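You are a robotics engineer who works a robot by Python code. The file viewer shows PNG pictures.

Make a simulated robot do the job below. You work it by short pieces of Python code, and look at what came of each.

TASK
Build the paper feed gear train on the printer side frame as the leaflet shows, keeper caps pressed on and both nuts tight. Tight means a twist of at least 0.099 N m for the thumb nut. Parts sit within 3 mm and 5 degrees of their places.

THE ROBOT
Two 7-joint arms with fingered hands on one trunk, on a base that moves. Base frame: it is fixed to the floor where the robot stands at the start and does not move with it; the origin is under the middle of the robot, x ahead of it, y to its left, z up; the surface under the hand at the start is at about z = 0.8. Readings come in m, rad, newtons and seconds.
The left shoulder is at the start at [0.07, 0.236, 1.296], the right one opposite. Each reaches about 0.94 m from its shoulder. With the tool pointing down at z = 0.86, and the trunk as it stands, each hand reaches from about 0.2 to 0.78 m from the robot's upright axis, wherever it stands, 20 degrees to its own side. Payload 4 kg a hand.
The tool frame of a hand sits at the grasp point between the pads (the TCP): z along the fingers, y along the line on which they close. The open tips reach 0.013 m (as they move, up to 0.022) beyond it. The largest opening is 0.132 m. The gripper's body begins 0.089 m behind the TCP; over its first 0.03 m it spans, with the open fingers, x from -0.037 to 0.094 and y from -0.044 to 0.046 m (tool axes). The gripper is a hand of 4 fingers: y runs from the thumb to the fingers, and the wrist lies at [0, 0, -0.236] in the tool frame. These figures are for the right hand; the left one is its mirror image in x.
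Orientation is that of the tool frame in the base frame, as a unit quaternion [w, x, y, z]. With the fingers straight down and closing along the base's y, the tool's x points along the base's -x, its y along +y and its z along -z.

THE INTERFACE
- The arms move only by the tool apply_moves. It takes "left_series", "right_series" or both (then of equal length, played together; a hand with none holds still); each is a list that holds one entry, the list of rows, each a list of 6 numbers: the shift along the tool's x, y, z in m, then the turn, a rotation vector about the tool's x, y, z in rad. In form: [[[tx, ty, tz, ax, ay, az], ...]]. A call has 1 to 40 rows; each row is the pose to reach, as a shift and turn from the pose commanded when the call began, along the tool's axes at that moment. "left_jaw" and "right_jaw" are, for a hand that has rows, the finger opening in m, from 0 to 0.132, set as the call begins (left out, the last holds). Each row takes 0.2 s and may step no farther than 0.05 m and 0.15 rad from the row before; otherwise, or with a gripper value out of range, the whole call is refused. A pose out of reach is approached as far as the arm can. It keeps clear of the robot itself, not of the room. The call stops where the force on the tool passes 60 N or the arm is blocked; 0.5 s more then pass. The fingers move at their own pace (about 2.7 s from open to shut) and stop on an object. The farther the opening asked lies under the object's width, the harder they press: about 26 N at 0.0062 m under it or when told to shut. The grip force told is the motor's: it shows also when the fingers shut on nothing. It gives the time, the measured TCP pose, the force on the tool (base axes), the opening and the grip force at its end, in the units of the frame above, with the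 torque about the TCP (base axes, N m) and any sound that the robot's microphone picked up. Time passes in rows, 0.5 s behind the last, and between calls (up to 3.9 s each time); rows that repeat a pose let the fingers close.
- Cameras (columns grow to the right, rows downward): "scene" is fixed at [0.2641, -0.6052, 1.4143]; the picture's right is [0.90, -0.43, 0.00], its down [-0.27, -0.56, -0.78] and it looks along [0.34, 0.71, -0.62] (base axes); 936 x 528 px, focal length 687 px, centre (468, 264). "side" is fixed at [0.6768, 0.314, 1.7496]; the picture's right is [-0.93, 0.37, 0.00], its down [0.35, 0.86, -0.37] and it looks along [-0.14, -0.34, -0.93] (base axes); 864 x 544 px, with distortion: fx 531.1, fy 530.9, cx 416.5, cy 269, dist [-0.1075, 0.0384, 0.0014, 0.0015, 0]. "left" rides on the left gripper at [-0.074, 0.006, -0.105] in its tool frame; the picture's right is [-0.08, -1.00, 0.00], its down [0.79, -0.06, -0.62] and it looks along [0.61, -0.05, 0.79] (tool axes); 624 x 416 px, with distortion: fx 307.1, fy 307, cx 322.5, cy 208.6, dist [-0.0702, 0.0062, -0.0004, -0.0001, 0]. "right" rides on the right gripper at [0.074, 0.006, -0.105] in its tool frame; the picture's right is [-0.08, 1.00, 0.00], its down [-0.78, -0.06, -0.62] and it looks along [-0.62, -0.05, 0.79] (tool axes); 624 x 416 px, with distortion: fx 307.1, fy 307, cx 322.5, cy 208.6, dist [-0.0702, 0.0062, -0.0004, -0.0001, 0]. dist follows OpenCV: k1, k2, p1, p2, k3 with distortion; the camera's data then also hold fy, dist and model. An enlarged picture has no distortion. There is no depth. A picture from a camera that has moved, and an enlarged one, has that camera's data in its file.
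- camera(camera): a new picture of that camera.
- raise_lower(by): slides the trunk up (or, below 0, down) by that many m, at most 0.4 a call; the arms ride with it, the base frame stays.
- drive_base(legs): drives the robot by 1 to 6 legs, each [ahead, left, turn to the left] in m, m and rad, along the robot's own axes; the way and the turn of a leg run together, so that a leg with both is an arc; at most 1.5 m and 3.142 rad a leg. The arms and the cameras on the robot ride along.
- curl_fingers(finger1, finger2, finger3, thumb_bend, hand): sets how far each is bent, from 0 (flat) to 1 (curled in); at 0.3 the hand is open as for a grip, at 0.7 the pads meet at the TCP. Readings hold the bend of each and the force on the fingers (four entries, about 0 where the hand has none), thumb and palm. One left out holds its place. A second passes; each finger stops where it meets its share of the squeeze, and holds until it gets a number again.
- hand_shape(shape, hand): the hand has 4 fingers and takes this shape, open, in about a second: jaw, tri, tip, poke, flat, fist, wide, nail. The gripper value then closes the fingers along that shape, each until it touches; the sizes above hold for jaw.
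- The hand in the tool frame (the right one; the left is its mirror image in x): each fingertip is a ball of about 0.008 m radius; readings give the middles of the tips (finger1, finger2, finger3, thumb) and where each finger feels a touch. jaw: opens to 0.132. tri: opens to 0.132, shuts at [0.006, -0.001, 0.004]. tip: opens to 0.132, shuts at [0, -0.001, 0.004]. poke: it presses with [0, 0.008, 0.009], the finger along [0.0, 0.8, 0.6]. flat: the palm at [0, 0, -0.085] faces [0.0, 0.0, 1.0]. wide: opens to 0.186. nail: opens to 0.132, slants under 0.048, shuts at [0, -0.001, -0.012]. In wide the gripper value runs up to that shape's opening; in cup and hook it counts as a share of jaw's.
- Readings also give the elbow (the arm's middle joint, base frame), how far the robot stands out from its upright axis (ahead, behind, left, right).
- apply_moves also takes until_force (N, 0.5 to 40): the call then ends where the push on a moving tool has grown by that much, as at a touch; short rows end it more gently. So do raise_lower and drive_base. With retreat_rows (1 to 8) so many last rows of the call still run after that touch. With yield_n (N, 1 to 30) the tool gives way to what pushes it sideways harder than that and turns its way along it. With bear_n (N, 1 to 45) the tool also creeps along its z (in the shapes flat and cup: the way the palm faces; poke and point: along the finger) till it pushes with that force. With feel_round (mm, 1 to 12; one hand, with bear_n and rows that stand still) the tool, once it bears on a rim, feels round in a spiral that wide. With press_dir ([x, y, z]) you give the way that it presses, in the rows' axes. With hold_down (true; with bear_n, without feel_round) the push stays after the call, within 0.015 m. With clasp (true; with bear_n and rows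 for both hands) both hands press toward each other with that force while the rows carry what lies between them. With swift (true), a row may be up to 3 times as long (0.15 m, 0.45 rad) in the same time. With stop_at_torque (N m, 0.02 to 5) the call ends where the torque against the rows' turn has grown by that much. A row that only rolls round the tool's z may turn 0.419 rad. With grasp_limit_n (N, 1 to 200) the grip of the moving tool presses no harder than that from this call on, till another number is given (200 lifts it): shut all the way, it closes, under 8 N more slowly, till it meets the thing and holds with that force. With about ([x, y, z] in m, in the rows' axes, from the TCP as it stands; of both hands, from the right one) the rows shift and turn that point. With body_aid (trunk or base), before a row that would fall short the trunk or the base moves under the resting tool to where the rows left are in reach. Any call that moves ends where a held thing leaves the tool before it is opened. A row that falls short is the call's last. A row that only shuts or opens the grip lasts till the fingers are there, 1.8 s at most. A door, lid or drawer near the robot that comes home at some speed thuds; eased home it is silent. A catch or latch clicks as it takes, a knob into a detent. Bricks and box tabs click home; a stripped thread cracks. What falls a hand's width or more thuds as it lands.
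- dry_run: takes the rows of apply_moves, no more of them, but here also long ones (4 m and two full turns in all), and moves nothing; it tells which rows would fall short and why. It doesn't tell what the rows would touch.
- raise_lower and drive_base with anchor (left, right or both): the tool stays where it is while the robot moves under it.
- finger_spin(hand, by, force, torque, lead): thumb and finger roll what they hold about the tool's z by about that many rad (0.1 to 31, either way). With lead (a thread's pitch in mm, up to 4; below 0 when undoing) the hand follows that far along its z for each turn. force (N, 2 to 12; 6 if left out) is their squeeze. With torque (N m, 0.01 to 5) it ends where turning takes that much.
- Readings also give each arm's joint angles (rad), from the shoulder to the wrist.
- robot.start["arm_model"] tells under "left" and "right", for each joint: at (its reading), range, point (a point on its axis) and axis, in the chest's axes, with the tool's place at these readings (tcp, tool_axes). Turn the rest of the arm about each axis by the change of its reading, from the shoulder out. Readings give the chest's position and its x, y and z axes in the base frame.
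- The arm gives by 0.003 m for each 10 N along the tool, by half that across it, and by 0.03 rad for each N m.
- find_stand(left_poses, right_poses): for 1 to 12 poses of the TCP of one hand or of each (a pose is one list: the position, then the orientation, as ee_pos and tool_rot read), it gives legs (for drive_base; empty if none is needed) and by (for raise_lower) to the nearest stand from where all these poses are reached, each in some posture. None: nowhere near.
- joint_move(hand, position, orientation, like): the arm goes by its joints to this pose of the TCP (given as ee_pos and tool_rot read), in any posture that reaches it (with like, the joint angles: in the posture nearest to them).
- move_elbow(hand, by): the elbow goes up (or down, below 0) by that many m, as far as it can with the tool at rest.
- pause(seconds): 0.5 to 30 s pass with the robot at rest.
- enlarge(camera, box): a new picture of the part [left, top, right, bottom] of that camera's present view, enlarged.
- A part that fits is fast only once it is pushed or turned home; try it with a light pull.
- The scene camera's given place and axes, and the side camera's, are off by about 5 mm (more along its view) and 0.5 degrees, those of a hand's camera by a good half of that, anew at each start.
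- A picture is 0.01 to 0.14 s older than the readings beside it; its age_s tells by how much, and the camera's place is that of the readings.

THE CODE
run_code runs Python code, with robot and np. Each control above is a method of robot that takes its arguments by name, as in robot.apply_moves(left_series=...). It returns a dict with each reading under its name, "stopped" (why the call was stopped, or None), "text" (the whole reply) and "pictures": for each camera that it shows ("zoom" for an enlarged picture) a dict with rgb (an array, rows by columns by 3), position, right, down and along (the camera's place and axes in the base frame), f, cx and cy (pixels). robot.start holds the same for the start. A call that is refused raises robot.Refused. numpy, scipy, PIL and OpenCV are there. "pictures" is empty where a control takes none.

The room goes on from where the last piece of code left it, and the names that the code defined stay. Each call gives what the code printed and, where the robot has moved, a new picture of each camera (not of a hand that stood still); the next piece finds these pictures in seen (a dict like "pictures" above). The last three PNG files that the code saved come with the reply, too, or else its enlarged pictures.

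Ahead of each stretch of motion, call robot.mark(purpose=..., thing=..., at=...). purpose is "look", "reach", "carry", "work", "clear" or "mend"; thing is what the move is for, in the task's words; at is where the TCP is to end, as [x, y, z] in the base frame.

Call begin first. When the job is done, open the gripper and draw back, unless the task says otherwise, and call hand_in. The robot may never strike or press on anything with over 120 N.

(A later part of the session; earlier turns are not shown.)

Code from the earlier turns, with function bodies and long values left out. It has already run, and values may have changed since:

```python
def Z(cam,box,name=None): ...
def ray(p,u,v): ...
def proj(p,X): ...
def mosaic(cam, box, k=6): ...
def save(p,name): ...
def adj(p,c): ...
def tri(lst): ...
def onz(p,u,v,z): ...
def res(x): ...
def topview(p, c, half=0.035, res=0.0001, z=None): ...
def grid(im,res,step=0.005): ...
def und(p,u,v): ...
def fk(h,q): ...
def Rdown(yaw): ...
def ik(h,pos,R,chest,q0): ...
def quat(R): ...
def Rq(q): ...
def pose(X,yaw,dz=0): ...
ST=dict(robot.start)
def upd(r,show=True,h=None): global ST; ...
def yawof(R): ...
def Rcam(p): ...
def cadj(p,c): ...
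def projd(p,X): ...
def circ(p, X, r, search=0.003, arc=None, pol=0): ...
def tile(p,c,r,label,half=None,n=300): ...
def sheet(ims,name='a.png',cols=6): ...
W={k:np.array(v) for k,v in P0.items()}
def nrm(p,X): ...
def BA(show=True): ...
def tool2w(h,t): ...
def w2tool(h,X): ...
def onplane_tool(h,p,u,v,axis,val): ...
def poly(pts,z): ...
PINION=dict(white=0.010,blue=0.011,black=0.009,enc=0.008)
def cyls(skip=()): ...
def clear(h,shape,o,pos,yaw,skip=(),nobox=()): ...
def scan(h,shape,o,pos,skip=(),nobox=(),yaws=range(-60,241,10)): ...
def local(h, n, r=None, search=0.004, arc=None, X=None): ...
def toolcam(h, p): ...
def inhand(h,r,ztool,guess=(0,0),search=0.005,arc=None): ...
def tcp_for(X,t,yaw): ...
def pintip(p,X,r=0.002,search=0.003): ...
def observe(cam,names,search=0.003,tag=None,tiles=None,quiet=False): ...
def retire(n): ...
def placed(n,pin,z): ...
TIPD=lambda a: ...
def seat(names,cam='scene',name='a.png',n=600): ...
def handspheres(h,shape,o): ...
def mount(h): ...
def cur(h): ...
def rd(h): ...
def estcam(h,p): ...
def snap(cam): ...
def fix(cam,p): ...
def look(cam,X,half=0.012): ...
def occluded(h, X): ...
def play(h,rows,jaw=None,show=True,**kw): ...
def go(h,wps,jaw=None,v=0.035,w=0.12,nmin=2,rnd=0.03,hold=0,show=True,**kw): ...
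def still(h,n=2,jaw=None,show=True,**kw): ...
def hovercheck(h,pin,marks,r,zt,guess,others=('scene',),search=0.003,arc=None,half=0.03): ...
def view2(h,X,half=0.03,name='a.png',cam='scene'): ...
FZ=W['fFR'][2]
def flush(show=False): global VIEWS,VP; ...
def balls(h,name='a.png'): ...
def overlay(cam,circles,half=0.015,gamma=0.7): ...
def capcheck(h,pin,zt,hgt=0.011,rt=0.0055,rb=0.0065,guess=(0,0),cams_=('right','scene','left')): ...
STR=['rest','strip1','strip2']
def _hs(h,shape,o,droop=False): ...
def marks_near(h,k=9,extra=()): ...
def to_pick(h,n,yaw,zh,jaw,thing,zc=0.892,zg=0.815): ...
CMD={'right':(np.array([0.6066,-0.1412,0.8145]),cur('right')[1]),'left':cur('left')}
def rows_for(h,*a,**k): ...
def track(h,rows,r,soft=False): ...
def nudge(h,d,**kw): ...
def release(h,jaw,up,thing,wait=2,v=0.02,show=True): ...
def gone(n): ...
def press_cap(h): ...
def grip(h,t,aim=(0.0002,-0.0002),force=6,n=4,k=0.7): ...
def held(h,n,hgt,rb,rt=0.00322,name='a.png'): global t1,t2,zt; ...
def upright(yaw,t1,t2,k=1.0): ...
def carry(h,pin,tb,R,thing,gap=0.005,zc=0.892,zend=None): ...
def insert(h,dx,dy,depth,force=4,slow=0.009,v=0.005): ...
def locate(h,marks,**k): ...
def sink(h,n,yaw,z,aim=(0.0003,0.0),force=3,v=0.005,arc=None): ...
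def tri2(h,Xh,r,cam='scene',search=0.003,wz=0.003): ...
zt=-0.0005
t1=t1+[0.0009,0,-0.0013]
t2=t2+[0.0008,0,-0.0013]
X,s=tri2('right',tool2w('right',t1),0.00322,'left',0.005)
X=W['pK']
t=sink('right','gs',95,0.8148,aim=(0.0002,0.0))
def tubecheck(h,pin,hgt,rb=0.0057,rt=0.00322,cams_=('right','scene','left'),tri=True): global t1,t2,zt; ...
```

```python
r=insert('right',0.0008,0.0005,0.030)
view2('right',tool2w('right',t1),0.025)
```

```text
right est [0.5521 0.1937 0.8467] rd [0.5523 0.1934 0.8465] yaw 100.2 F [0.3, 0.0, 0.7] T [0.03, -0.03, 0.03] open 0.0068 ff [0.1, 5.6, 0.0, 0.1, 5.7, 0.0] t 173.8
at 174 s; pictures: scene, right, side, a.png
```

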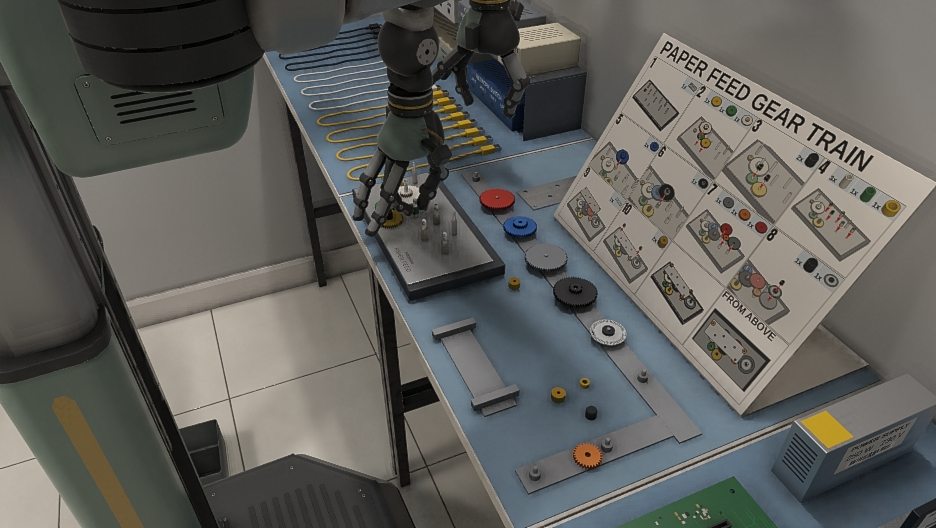

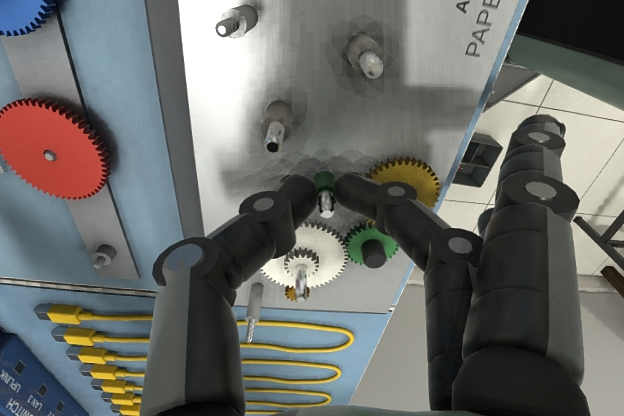

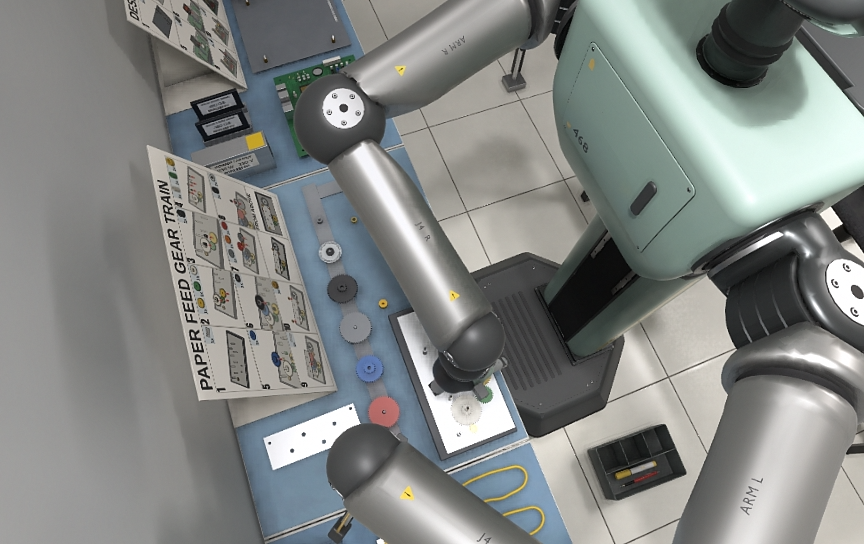

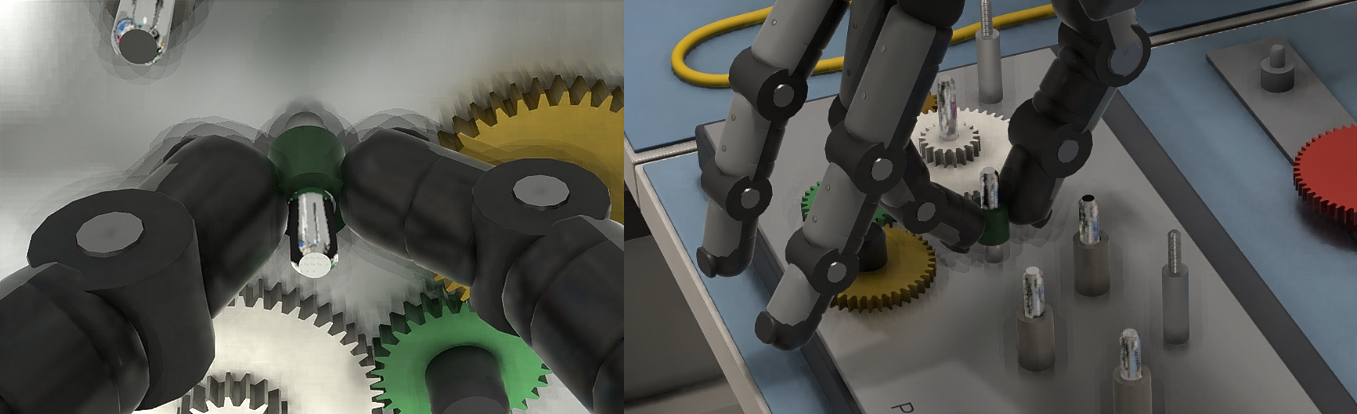

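```python
release('right',0.02,0.046,'green spacer')
W['gs']=np.r_[W['pK'][:2],FZ+0.012]
X=W['pB']
for z in (0.838,0.843): scan('right','nail',0.018,[X[0],X[1],z],['pB'],['fplate','base'],yaws=range(55,120,5))
X=W['ys']; robot.mark(purpose='reach',thing='yellow spacer',at=[float(X[0]),float(X[1]),0.799])
go('right',[([X[0],X[1],0.872],32)],v=0.045)
upd(robot.hand_shape(shape='nail',hand='right'),False)
r=go('right',[([X[0],X[1],0.82],32)],jaw=0.023,v=0.006); print(r['right_fingertips'])
locate('right',marks_near('right')); print(w2tool('right',W['ys']))
balls('right')
```

```text
right est [0.5521 0.1937 0.8927] rd [0.551  0.1923 0.8907] yaw 100.2 F [0.1, 0.0, 0.1] T [0.02, 0.0, 0.02] open 0.0187 ff [0.0, 0.1, 0.1, 0.0, 0.0, 0.0] t 176.6
right nail 55:0pW 60:-0green 65:1green 70:2yellow 75:-2yellow 80:-3yellow 85:-3yellow 90:-3yellow 95:-3yellow 100:-3yellow 105:-3yellow 110:-3yellow 115:-3yellow
right nail 55:1pW 60:3pW 65:4 70:5 75:2yellow 80:2yellow 85:0cap1 90:-1cap1 95:0cap1 100:2yellow 105:2yellow 110:2yellow 115:2yellow
right est [ 0.6134 -0.1731  0.872 ] rd [ 0.6126 -0.1731  0.8718] yaw 31.9 F [0.3, 0.1, 0.3] T [0.01, 0.03, -0.02] open 0.0187 ff [0.1, 0.1, 0.0, 0.0, 0.0, 0.0] t 180.6
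right est [ 0.6134 -0.1731  0.82  ] rd [ 0.614  -0.1738  0.8188] yaw 32.0 F [0.1, -0.3, -0.3] T [-0.01, 0.01, 0.01] open 0.0244 ff [0.0, 0.1, 0.0, 0.0, 0.0, 0.0] t 184.0
[[0.0234, 0.1013, -0.011], [-0.0002, 0.0173, -0.0121], [-0.0232, 0.101, -0.0111], [-0.0001, -0.0241, -0.013]]
 locate ['ys', 'nutB', 'black'] pos [ 0.6134 -0.1734  0.819 ] seen-aim mm [-0.  -0.3 -1. ] rot [-2.3  1.6 -3.3] gain 0.71
[-0.0002  0.0003  0.0137]
at 184 s; pictures: scene, right, side, a.png
```

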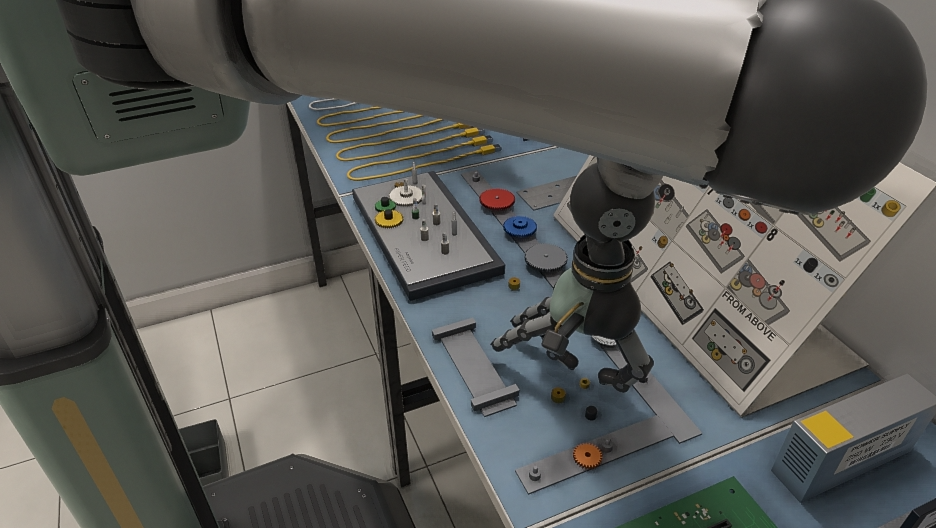

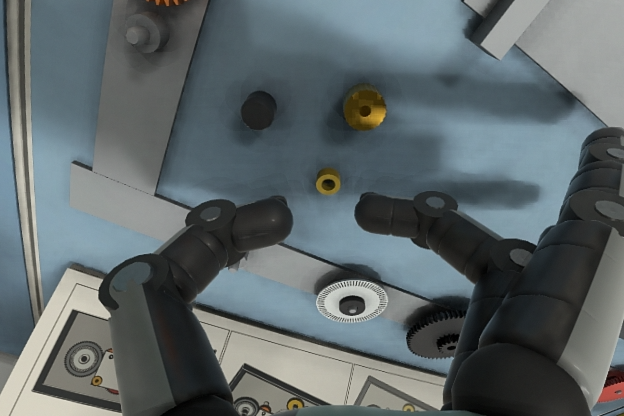

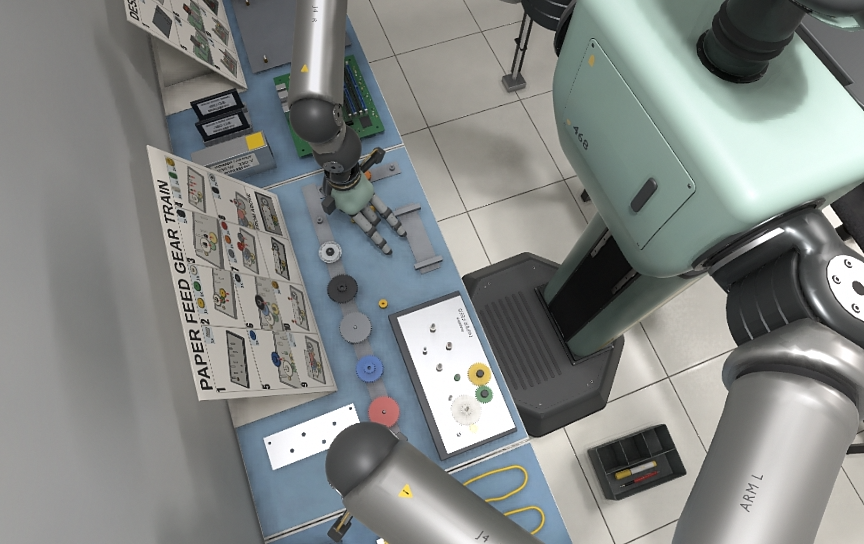

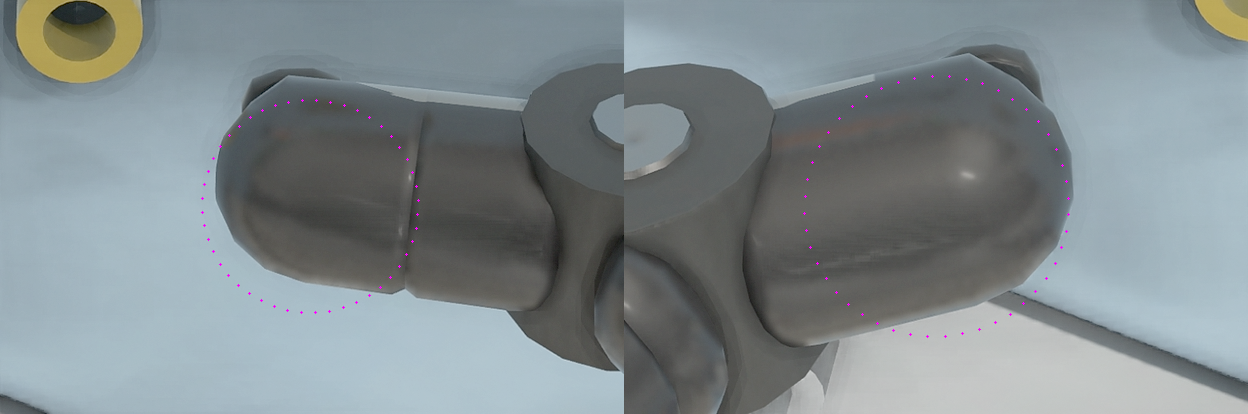

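```python
t=sink('right','ys',32,0.795,aim=(0.0,-0.0015),v=0.004)
view2('right',W['ys'],0.02)
```

```text
right est [ 0.6127 -0.1718  0.7974] rd [ 0.6127 -0.1715  0.7974] yaw 32.0 F [0.3, -0.5, 0.8] T [0.07, 0.0, 0.02] open 0.0236 ff [0.0, 0.1, 0.5, 0.0, 0.0, 0.0] t 186.3
  TEXT: ["stopped in row 8 (right hand): the force on the tool changed by as much as was asked; the commanded pose now lies on the row's line, as far along as the tool got"]
LOCATE FAILED
ys in tool [ 0.     -0.0015 -0.0079] direct [ 0.0008 -0.0023 -0.0079] 9.1 tips [[0.0235, 0.1029, -0.0121], [-0.0006, 0.019, -0.011], [-0.0233, 0.0997, -0.0103], [0.0004, -0.0206, -0.0133]]
at 186 s; pictures: scene, right, side, a.png
```

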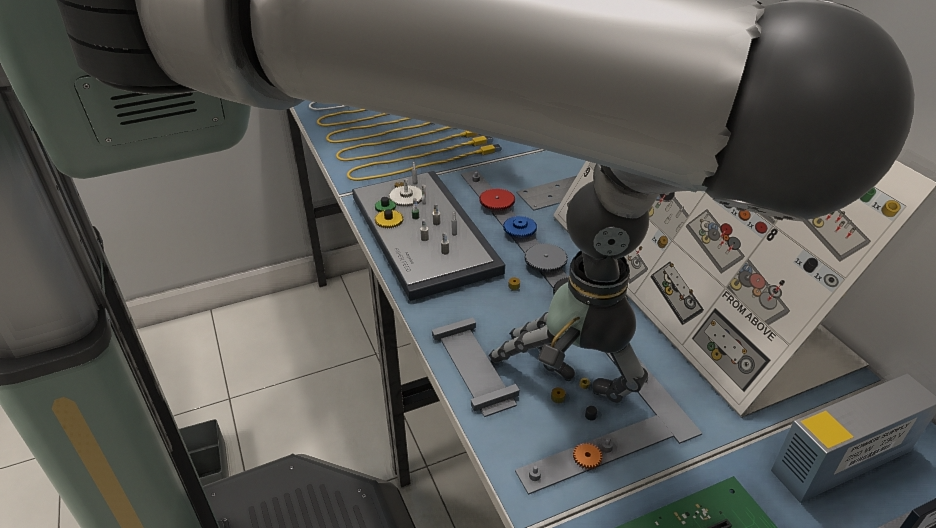

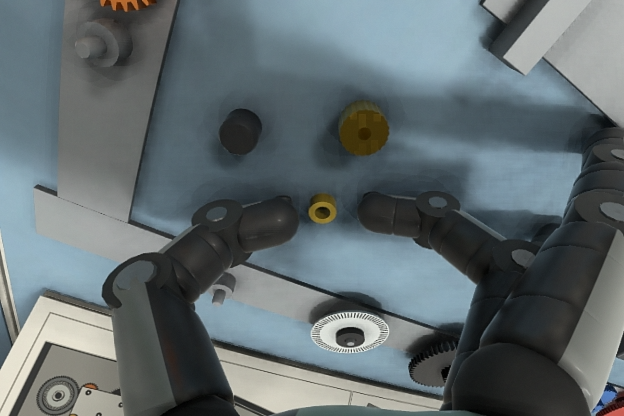

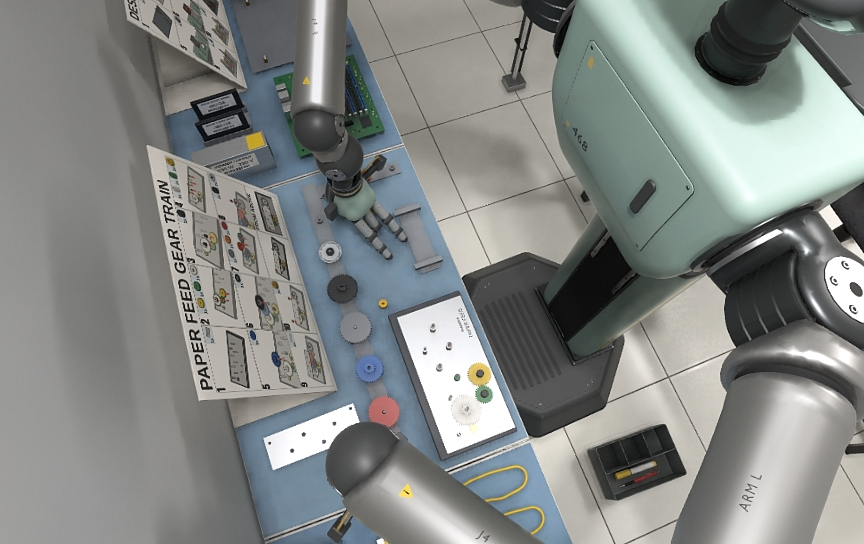

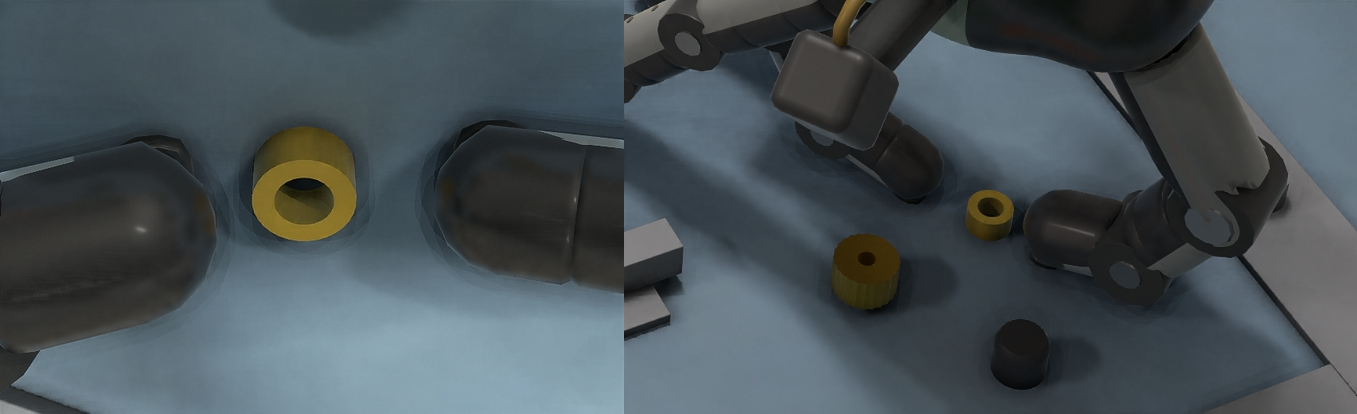

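```python
r=play('right',[[0.0005,-0.0008,0,0,0,0]]*4,jaw=0.0,grasp_limit_n=5,bear_n=2.5); print(r['right_fingertips'])
snap('right'); a0=Z('right',[270,170,380,243])
robot.mark(purpose='carry',thing='yellow spacer',at=[0.578,0.222,0.843])
r=nudge('right',[[0,0,0.024]],v=0.008); print(r['right_fingertips'])
snap('right'); a=Z('right',[270,170,380,243]); snap('scene'); b=look('scene',tool2w('right',[0,0,-0.005]),0.012)
save(np.hstack([a0['rgb'],a['rgb'],b['rgb'][57:57+a['rgb'].shape[0],150:-150]]),'a.png')
```

```text
right est [ 0.6127 -0.1718  0.7991] rd [ 0.6125 -0.1718  0.7991] yaw 31.9 F [-1.5, 2.0, 4.0] T [0.35, 0.22, 0.02] open 0.0051 ff [2.0, 3.4, 2.4, 0.0, 3.5, 0.0] t 188.5
[[0.0225, 0.0954, -0.0066], [-0.0007, 0.0091, -0.0108], [-0.023, 0.0946, -0.0065], [-0.0004, -0.0138, -0.0128]]
right est [ 0.6127 -0.1718  0.8231] rd [ 0.6126 -0.1714  0.8212] yaw 31.9 F [-0.3, 0.1, 0.8] T [0.0, 0.01, -0.05] open 0.0051 ff [0.0, 3.4, 0.0, 0.1, 3.5, 0.0] t 189.8
[[0.0228, 0.0918, -0.0023], [-0.0007, 0.0091, -0.0108], [-0.0234, 0.0924, -0.0036], [-0.0004, -0.0138, -0.0128]]
at 190 s; pictures: scene, right, side, a.png
```

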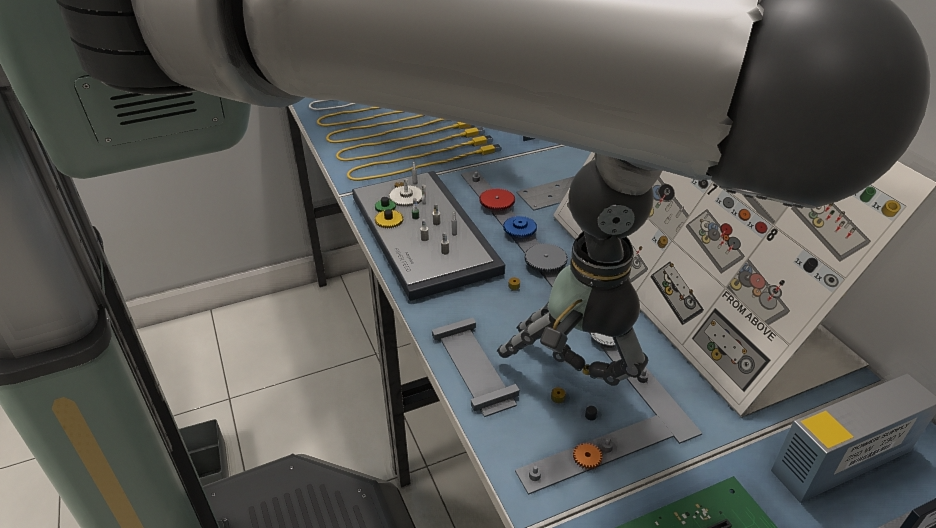

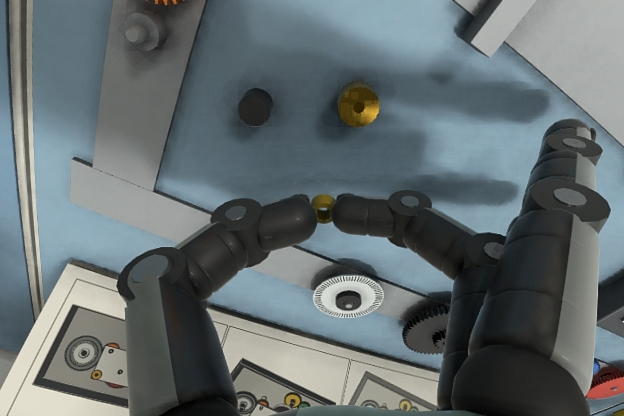

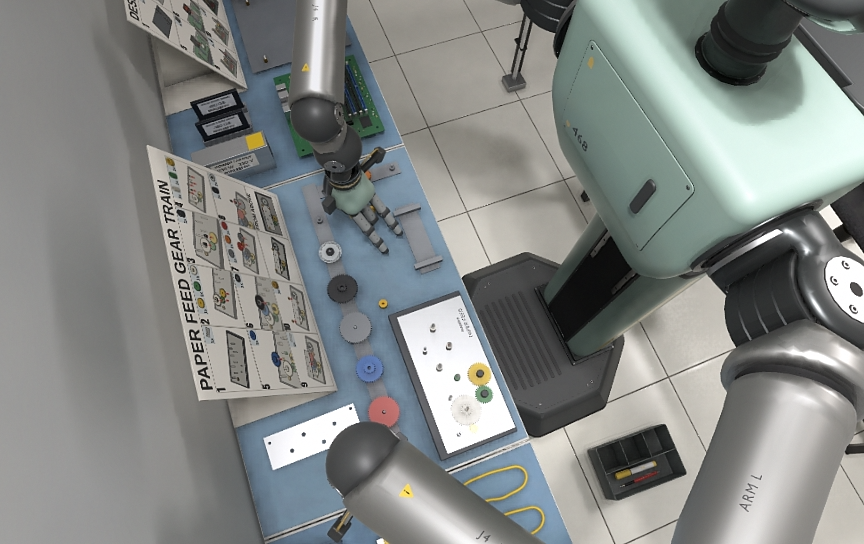

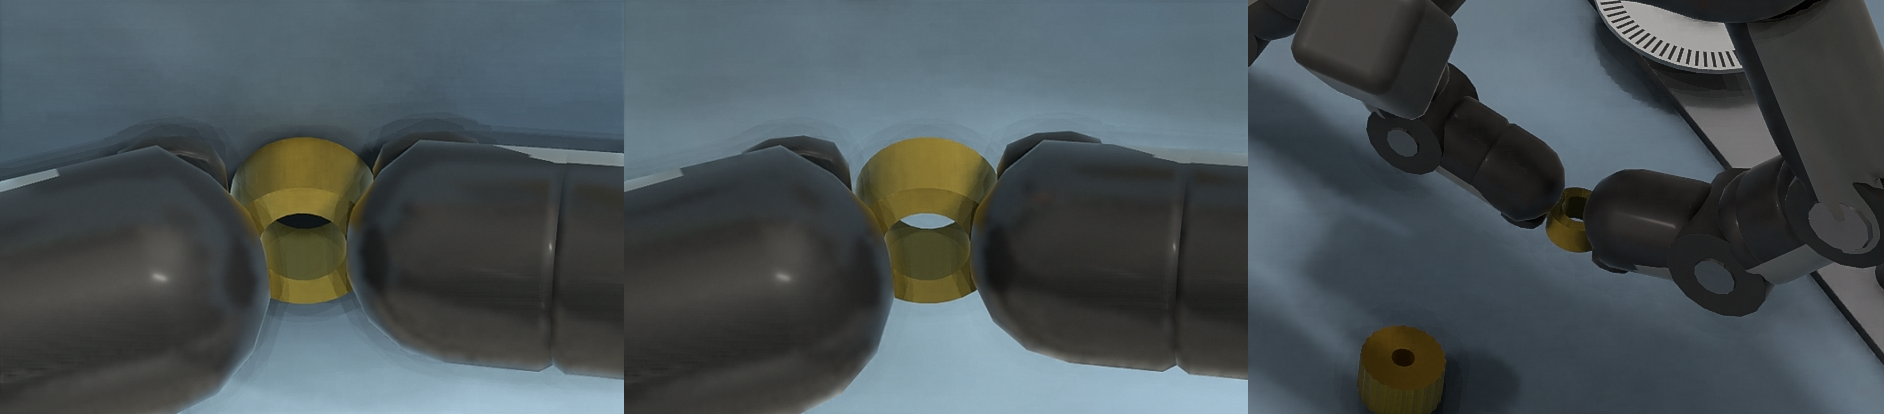

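```python
zt=-0.0072; gone('ys')
t1,s1,im1=inhand('right',0.0057,zt,(0.0005,-0.002),0.003,arc=[(-30,30),(150,210)]); t2,s2,im2=inhand('right',0.0057,zt+0.006,t1[:2],0.002,arc=[(110,250)]); print(t1,s1,t2,s2)
save(np.hstack([im1,im2]),'b.png')
carry('right','pB',t2,68,'yellow spacer',zend=0.843,zc=0.888)
def ringcheck():
    global t2
    locate('right',[n for n in marks_near('right',10) if n!='pB'])
    t2,s2,_=inhand('right',0.0057,zt+0.006,t2[:2],0.002,arc=[(110,250)])
    print(t2,s2,'bottom-pin',np.round((tool2w('right',t2)-W['pB'])*1000,2),'by aim',np.round((CMD['right'][0]+CMD['right'][1]@t2-W['pB'])*1000,2))
    cs=[(tool2w('right',t2),0.0057),(W['pB'],0.002),(tool2w('right',t2-[0,0,0.006]),0.0057)]
    save(np.hstack([overlay(c,cs) for c in('right','scene','left')]),'a.png')
ringcheck(); print(ST['right_fingertips'])
```

```text
[ 0.0001 -0.0018 -0.0072] 6.675633907318115 [-0.0005 -0.002  -0.0012] 8.588916778564453
right est [0.5763 0.222  0.86  ] rd [0.5748 0.2186 0.859 ] yaw 68.1 F [-0.1, 0.2, -0.3] T [-0.03, 0.0, 0.0] open 0.005 ff [0.0, 3.3, 0.0, 0.0, 3.5, 0.0] t 194.4
 locate ['pK', 'sL', 'red', 'blue'] pos [0.5757 0.2206 0.8596] seen-aim mm [-0.6 -1.3 -0.4] rot [5.3 2.5 0.3] gain 0.73
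[-0.0006 -0.0021 -0.0012] 10.750720024108887 bottom-pin [-0.4  -1.3   4.62] by aim [-0.25 -0.93  4.72]
[[0.0228, 0.0918, -0.0023], [-0.0007, 0.0091, -0.0108], [-0.023, 0.091, -0.0035], [-0.0004, -0.0138, -0.0128]]
at 194 s; pictures: scene, right, side, b.png, a.png
```

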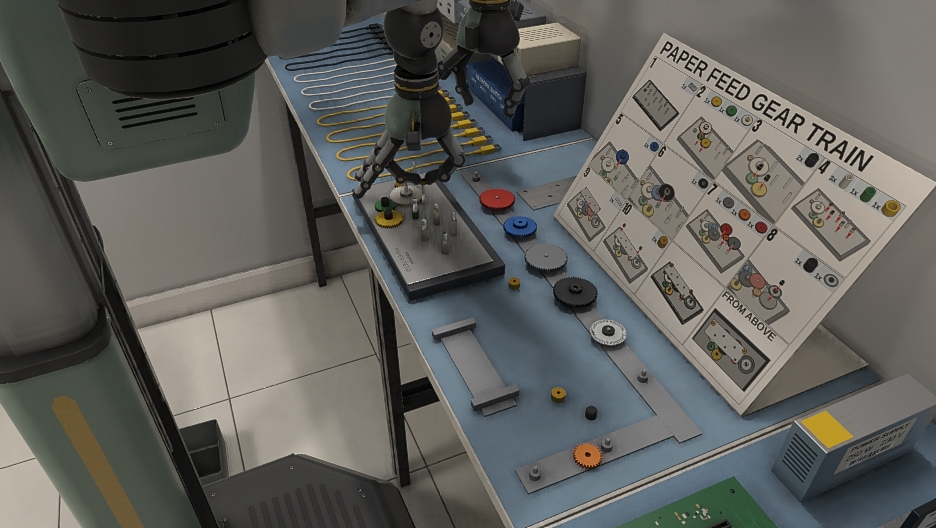

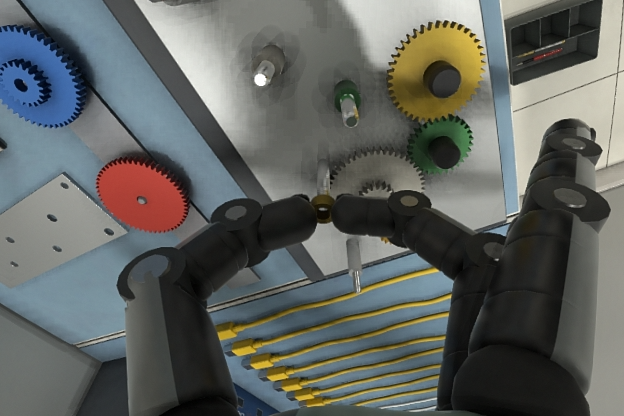

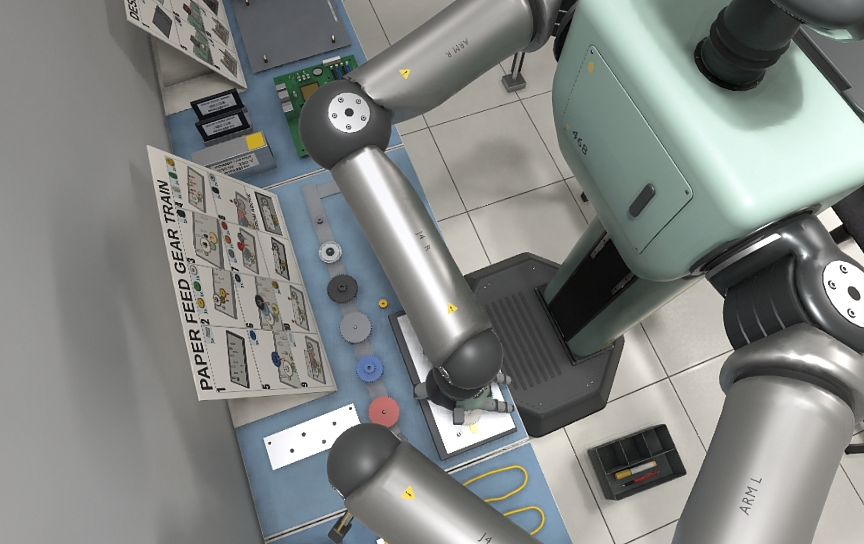

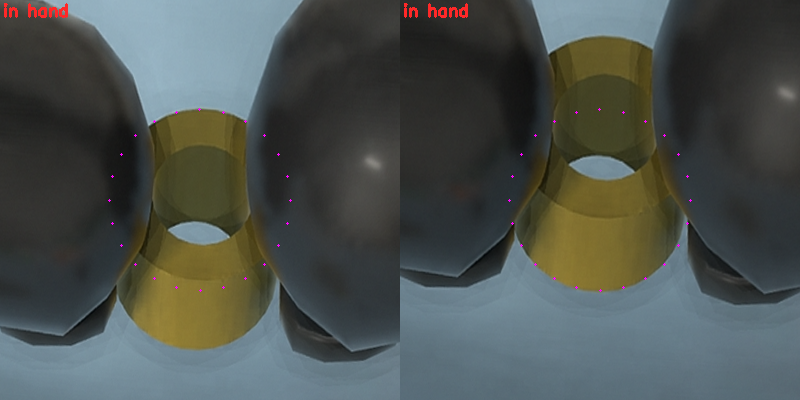

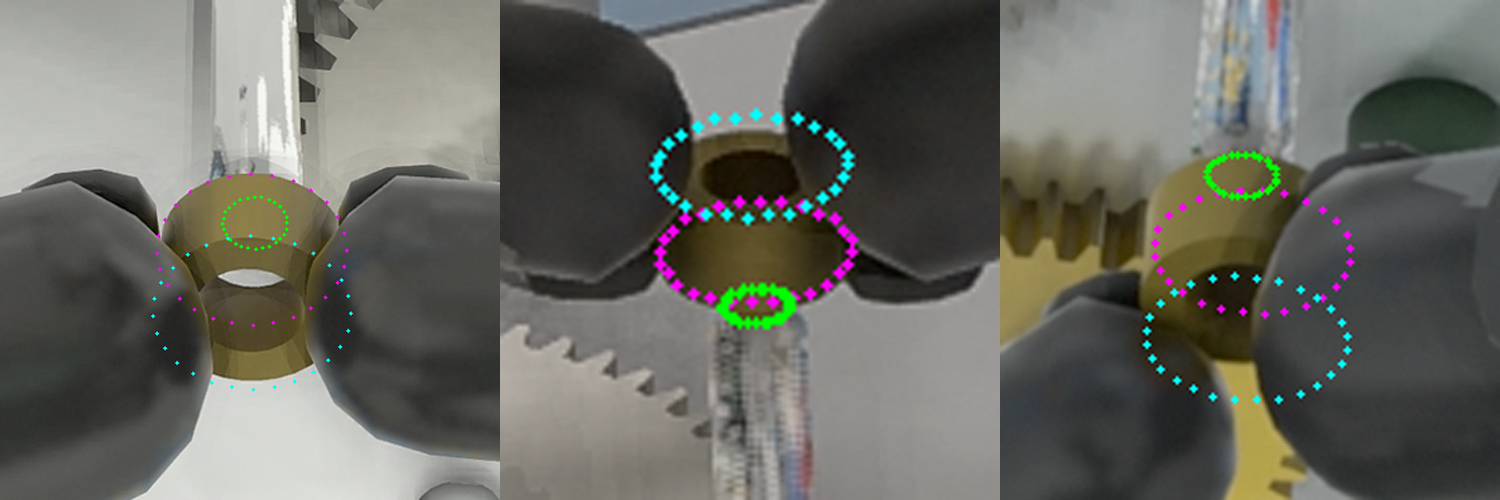

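```python
zt=-0.0054; t2=t2+[-0.001,0,0]
ringcheck()
tt,s,im=inhand('right',0.00322,zt,t2[:2],0.002,arc=[(-50,50),(130,230)]); print(tt,s); save(im,'b.png')
```

```text
locate ['pK', 'sL', 'red', 'blue'] pos [0.5757 0.2206 0.8597] seen-aim mm [-0.2 -0.4 -0.1] rot [3.5 1.5 0.2] gain 0.00
[-0.0018 -0.0023  0.0006] 10.549901008605957 bottom-pin [ 0.17 -0.24  2.85] by aim [0.33 0.16 2.92]
[-0.0018 -0.0024 -0.0054] 7.524244785308838
at 194 s; pictures: a.png, b.png
```

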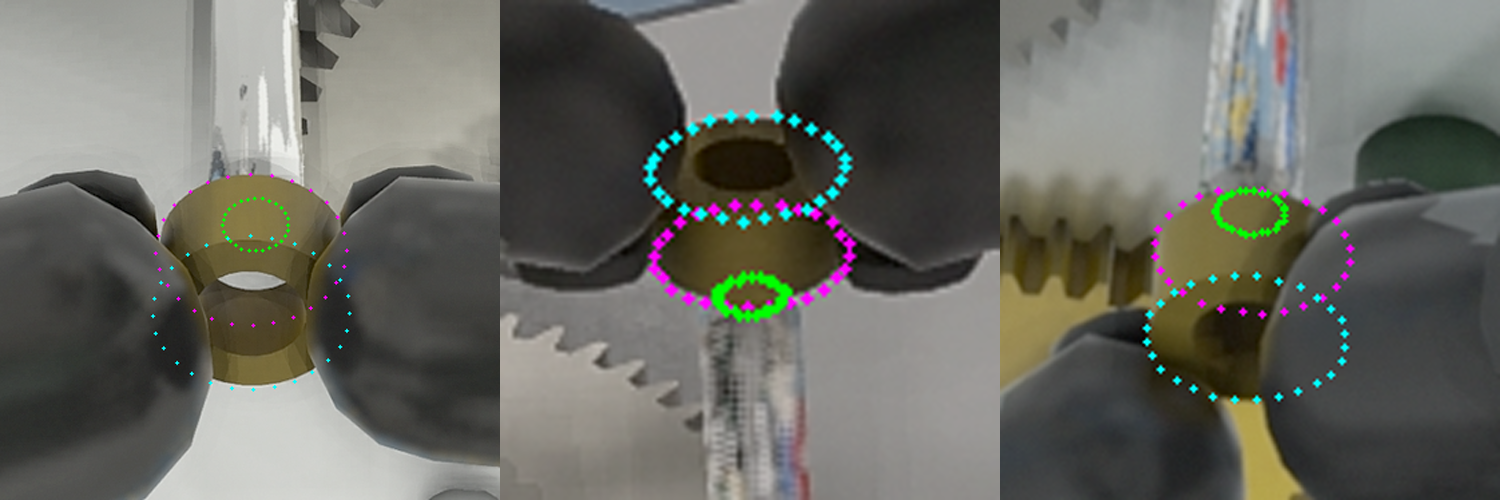

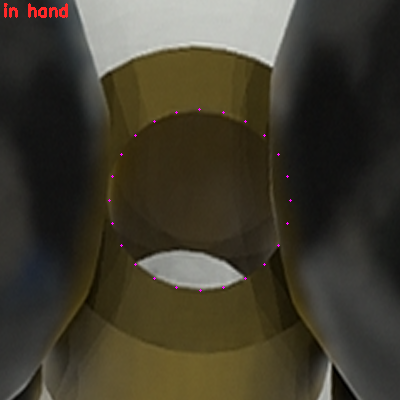

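```python
r=insert('right',-0.0001,0.0001,0.016,force=3)
view2('right',tool2w('right',t2),0.025)
```

```text
right est [0.5757 0.2211 0.8437] rd [0.5756 0.2206 0.8422] yaw 68.1 F [0.1, -0.6, -0.6] T [-0.03, 0.02, -0.02] open 0.0049 ff [0.1, 3.4, 0.0, 0.0, 3.9, 0.0] t 196.1
at 196 s; pictures: scene, right, side, a.png
```

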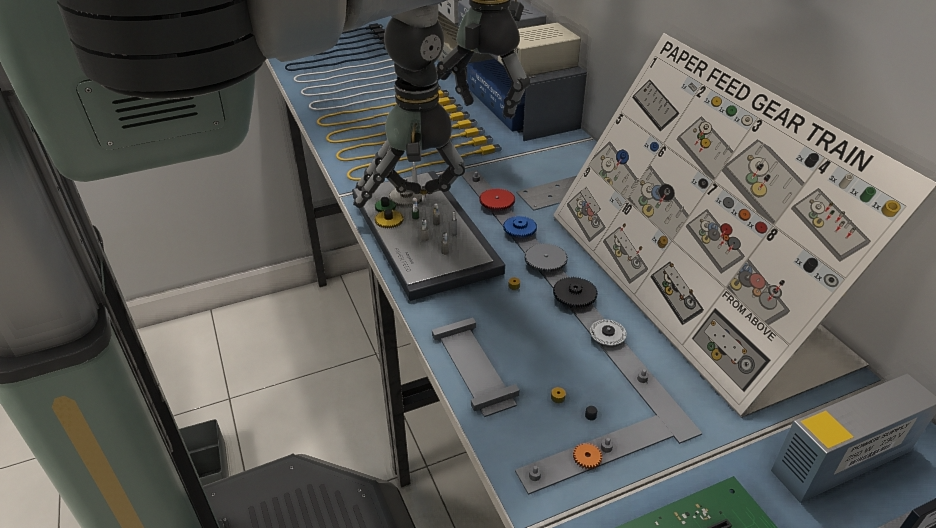

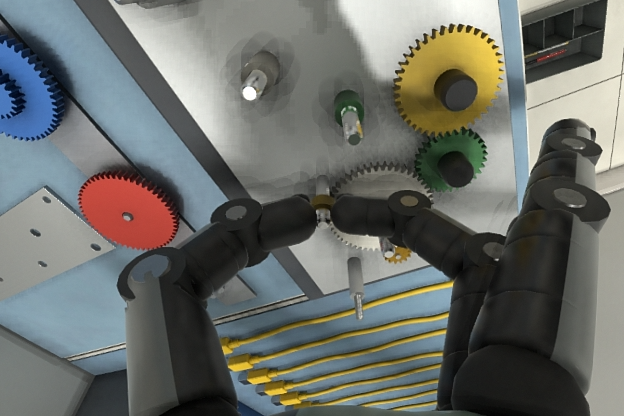

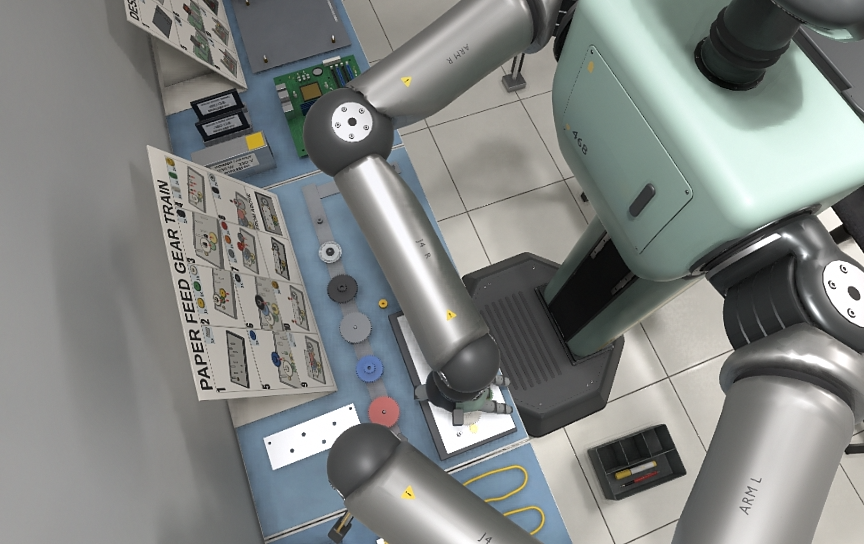

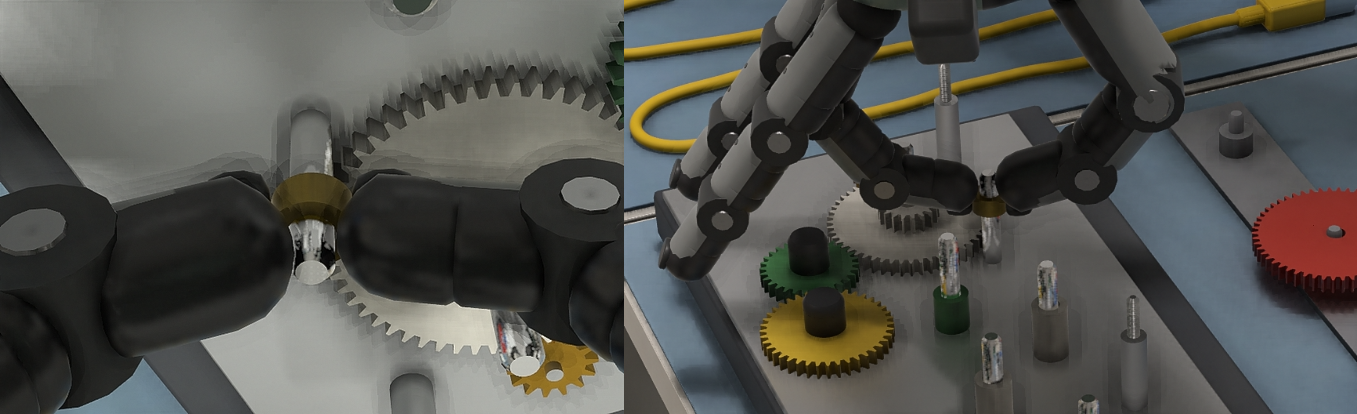

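```python
release('right',0.016,0.048,'yellow spacer')
FZ=W['fFR'][2]; W['ys']=np.r_[W['pB'][:2],FZ+0.006]; print(FZ,W['blue'],W['grey'],W['orange'],W['enc'])
Wsave={k:W[k].copy() for k in W}
Y=range(-60,200,10)
for n,h,pin,zb,o in [('blue','left','pB',0.006,0.0455),('black','right','pK',0.012,0.0535),('grey','right','pE',0.018,0.0555),('orange','right','pO',0.018,0.0255),('red','left','pR',0.018,0.0515)]:
    X=W[n]; print('==',n,'pick'); scan(h,'tip',o+0.014,[X[0],X[1],0.819],[n],STR,yaws=Y)
    X=W[pin]; print('   place'); scan(h,'tip',o+0.005,[X[0],X[1],FZ+zb+0.009+0.004],[n],['fplate','base'],yaws=range(-40,150,5))
    W[n]=np.r_[X[:2],FZ+zb+(0.011 if n in PINION else 0.005)]
W.update(Wsave)
view2('right',W['ys'],0.025)
```

```text
right est [0.5757 0.2211 0.8917] rd [0.5748 0.2206 0.8902] yaw 68.0 F [0.5, 0.3, 0.3] T [-0.04, 0.03, -0.02] open 0.0162 ff [0.0, 0.1, 0.0, 0.0, 0.0, 0.1] t 199.1
0.8229860747116092 [0.6878 0.1181 0.8213] [0.6852 0.0382 0.8153] [ 0.5606 -0.2597  0.8073] [ 0.6796 -0.1217  0.8169]
== blue pick
left tip -60:-11leaflet -50:4cover -40:-7red -30:-8red -20:-8red -10:-8red 0:-8red 10:-8red 20:-8red 30:-8red 40:-9base 50:-9base 60:-9base 70:-9sR 80:-9base 90:-9base 100:-9base 110:-9base 120:-9base 130:-9base 140:-9base 150:-8grey 160:-8grey 170:-8grey 180:-8grey 190:-8grey
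   place
left tip -40:-11pK -35:-9pK -30:-7gs -25:-4gs -20:-1gs -15:-1white -10:-1white -5:-1white 0:-1white 5:-2white 10:-5white 15:-6white 20:-7white 25:-7pW 30:-9pW 35:-9pW 40:-7pW 45:-7white 50:-7white 55:-5white 60:-3white 65:-1white 70:-1white 75:-1white 80:-1white 85:-0white 90:-1cap1 95:-0cap1 100:0yellow 105:1yellow 110:1yellow 115:0yellow 120:-2gs 125:-4gs 130:-7pK 135:-9pK 140:-9pK 145:-7pK
== black pick
right tip -60:-22leaflet -50:-16leaflet -40:-8grey -30:-8grey -20:-8grey -10:-8grey 0:-8grey 10:-8grey 20:-8grey 30:-8grey 40:-3nutA 50:-0base 60:-6nutA 70:-5nutA 80:7 90:17 100:18 110:20 120:23 130:14 140:0enc 150:-5enc 160:-8enc 170:-5enc 180:-5enc 190:-8enc
   place
right tip -40:-9pB -35:-7pB -30:-6blue -25:-6blue -20:-4blue -15:-2blue -10:-4sL -5:-3sL 0:-0blue 5:1blue 10:3blue 15:1ws1 20:-2ws1 25:-5ws1 30:-7ws1 35:-8pR 40:-8pR 45:-7ws1 50:-6ws1 55:-3ws1 60:-3cap1 65:-5cap1 70:-6cap1 75:-6cap1 80:-6cap1 85:-6cap1 90:-5cap1 95:-2cap1 100:-0blue 105:-0blue 110:-1blue 115:-4blue 120:-6blue 125:-6blue 130:-7pB 135:-10pB 140:-10pB 145:-8pB
== grey pick
right tip -60:-22leaflet -50:-16leaflet -40:-7leaflet -30:5 -20:17 -10:23 0:26 10:11 20:-0base 30:-8base 40:-9base 50:-9base 60:-9base 70:-9base 80:-9base 90:-9base 100:-9base 110:0base 120:1nutA 130:-2nutA 140:5 150:15 160:27 170:30 180:33 190:23
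   place
right tip -40:-9sR -35:-6sR -30:-3pR -25:-1pR -20:1black -15:-1black -10:-1black -5:1black 0:-2pR 5:-3pR 10:-6pO 15:-9pO 20:-9pO 25:-7pO 30:-3pO 35:1pO 40:3black 45:7 50:10 55:13 60:16 65:19 70:22 75:24 80:24 85:24 90:21 95:18 100:15 105:11 110:8 115:4sR 120:0sR 125:-3sR 130:-7sR 135:-9sR 140:-10sR 145:-8sR
== orange pick
right tip -60:-2peg2 -50:2peg2 -40:4nutB -30:-6nutB -20:-6nutB -10:7 0:-5nutB 10:-6nutB 20:3nutB 30:9 40:10 50:6 60:1peg2 70:-3peg2 80:-8peg2 90:-10peg2 100:-10peg2 110:-7peg2 120:-2peg2 130:2peg2 140:7 150:11 160:14 170:18 180:22 190:22
   place
right tip -40:-2grey -35:-4grey -30:-6grey -25:-6grey -20:-6grey -15:-6grey -10:-6grey -5:-6grey 0:-6grey 5:-6grey 10:-6grey 15:-6grey 20:-6grey 25:-6grey 30:-6grey 35:-6grey 40:-6grey 45:-6grey 50:-6grey 55:-6grey 60:-6grey 65:-6grey 70:-5grey 75:-3grey 80:-1grey 85:1grey 90:3sR 95:5 100:7 105:8 110:6 115:4pR 120:2pR 125:1pR 130:0pR 135:0pR 140:-2grey 145:-3grey
== red pick
left tip -60:3cover -50:8 -40:17 -30:24 -20:30 -10:37 0:27 10:11 20:-0base 30:-8base 40:-9base 50:-9base 60:-9blue 70:-9blue 80:-9blue 90:-9blue 100:-9blue 110:-9base 120:-9base 130:-9base 140:-9base 150:-4base 160:3base 170:17 180:32 190:23
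   place
left tip -40:-8pO -35:-6orange -30:-6orange -25:-6orange -20:-6grey -15:-6grey -10:-6grey -5:-7pW 0:-4grey 5:-4sR 10:-7sR 15:-10sR 20:-10sR 25:-10sR 30:-7sR 35:-8pK 40:-9pK 45:-7pK 50:-6black 55:-6black 60:-3black 65:-1black 70:-0black 75:-0black 80:-0black 85:-0black 90:-0black 95:1black 100:-1orange 105:-4orange 110:-6orange 115:-6orange 120:-6orange 125:-6orange 130:-9pO 135:-9pO 140:-7pO 145:-6orange
at 199 s; pictures: scene, right, side, a.png
```

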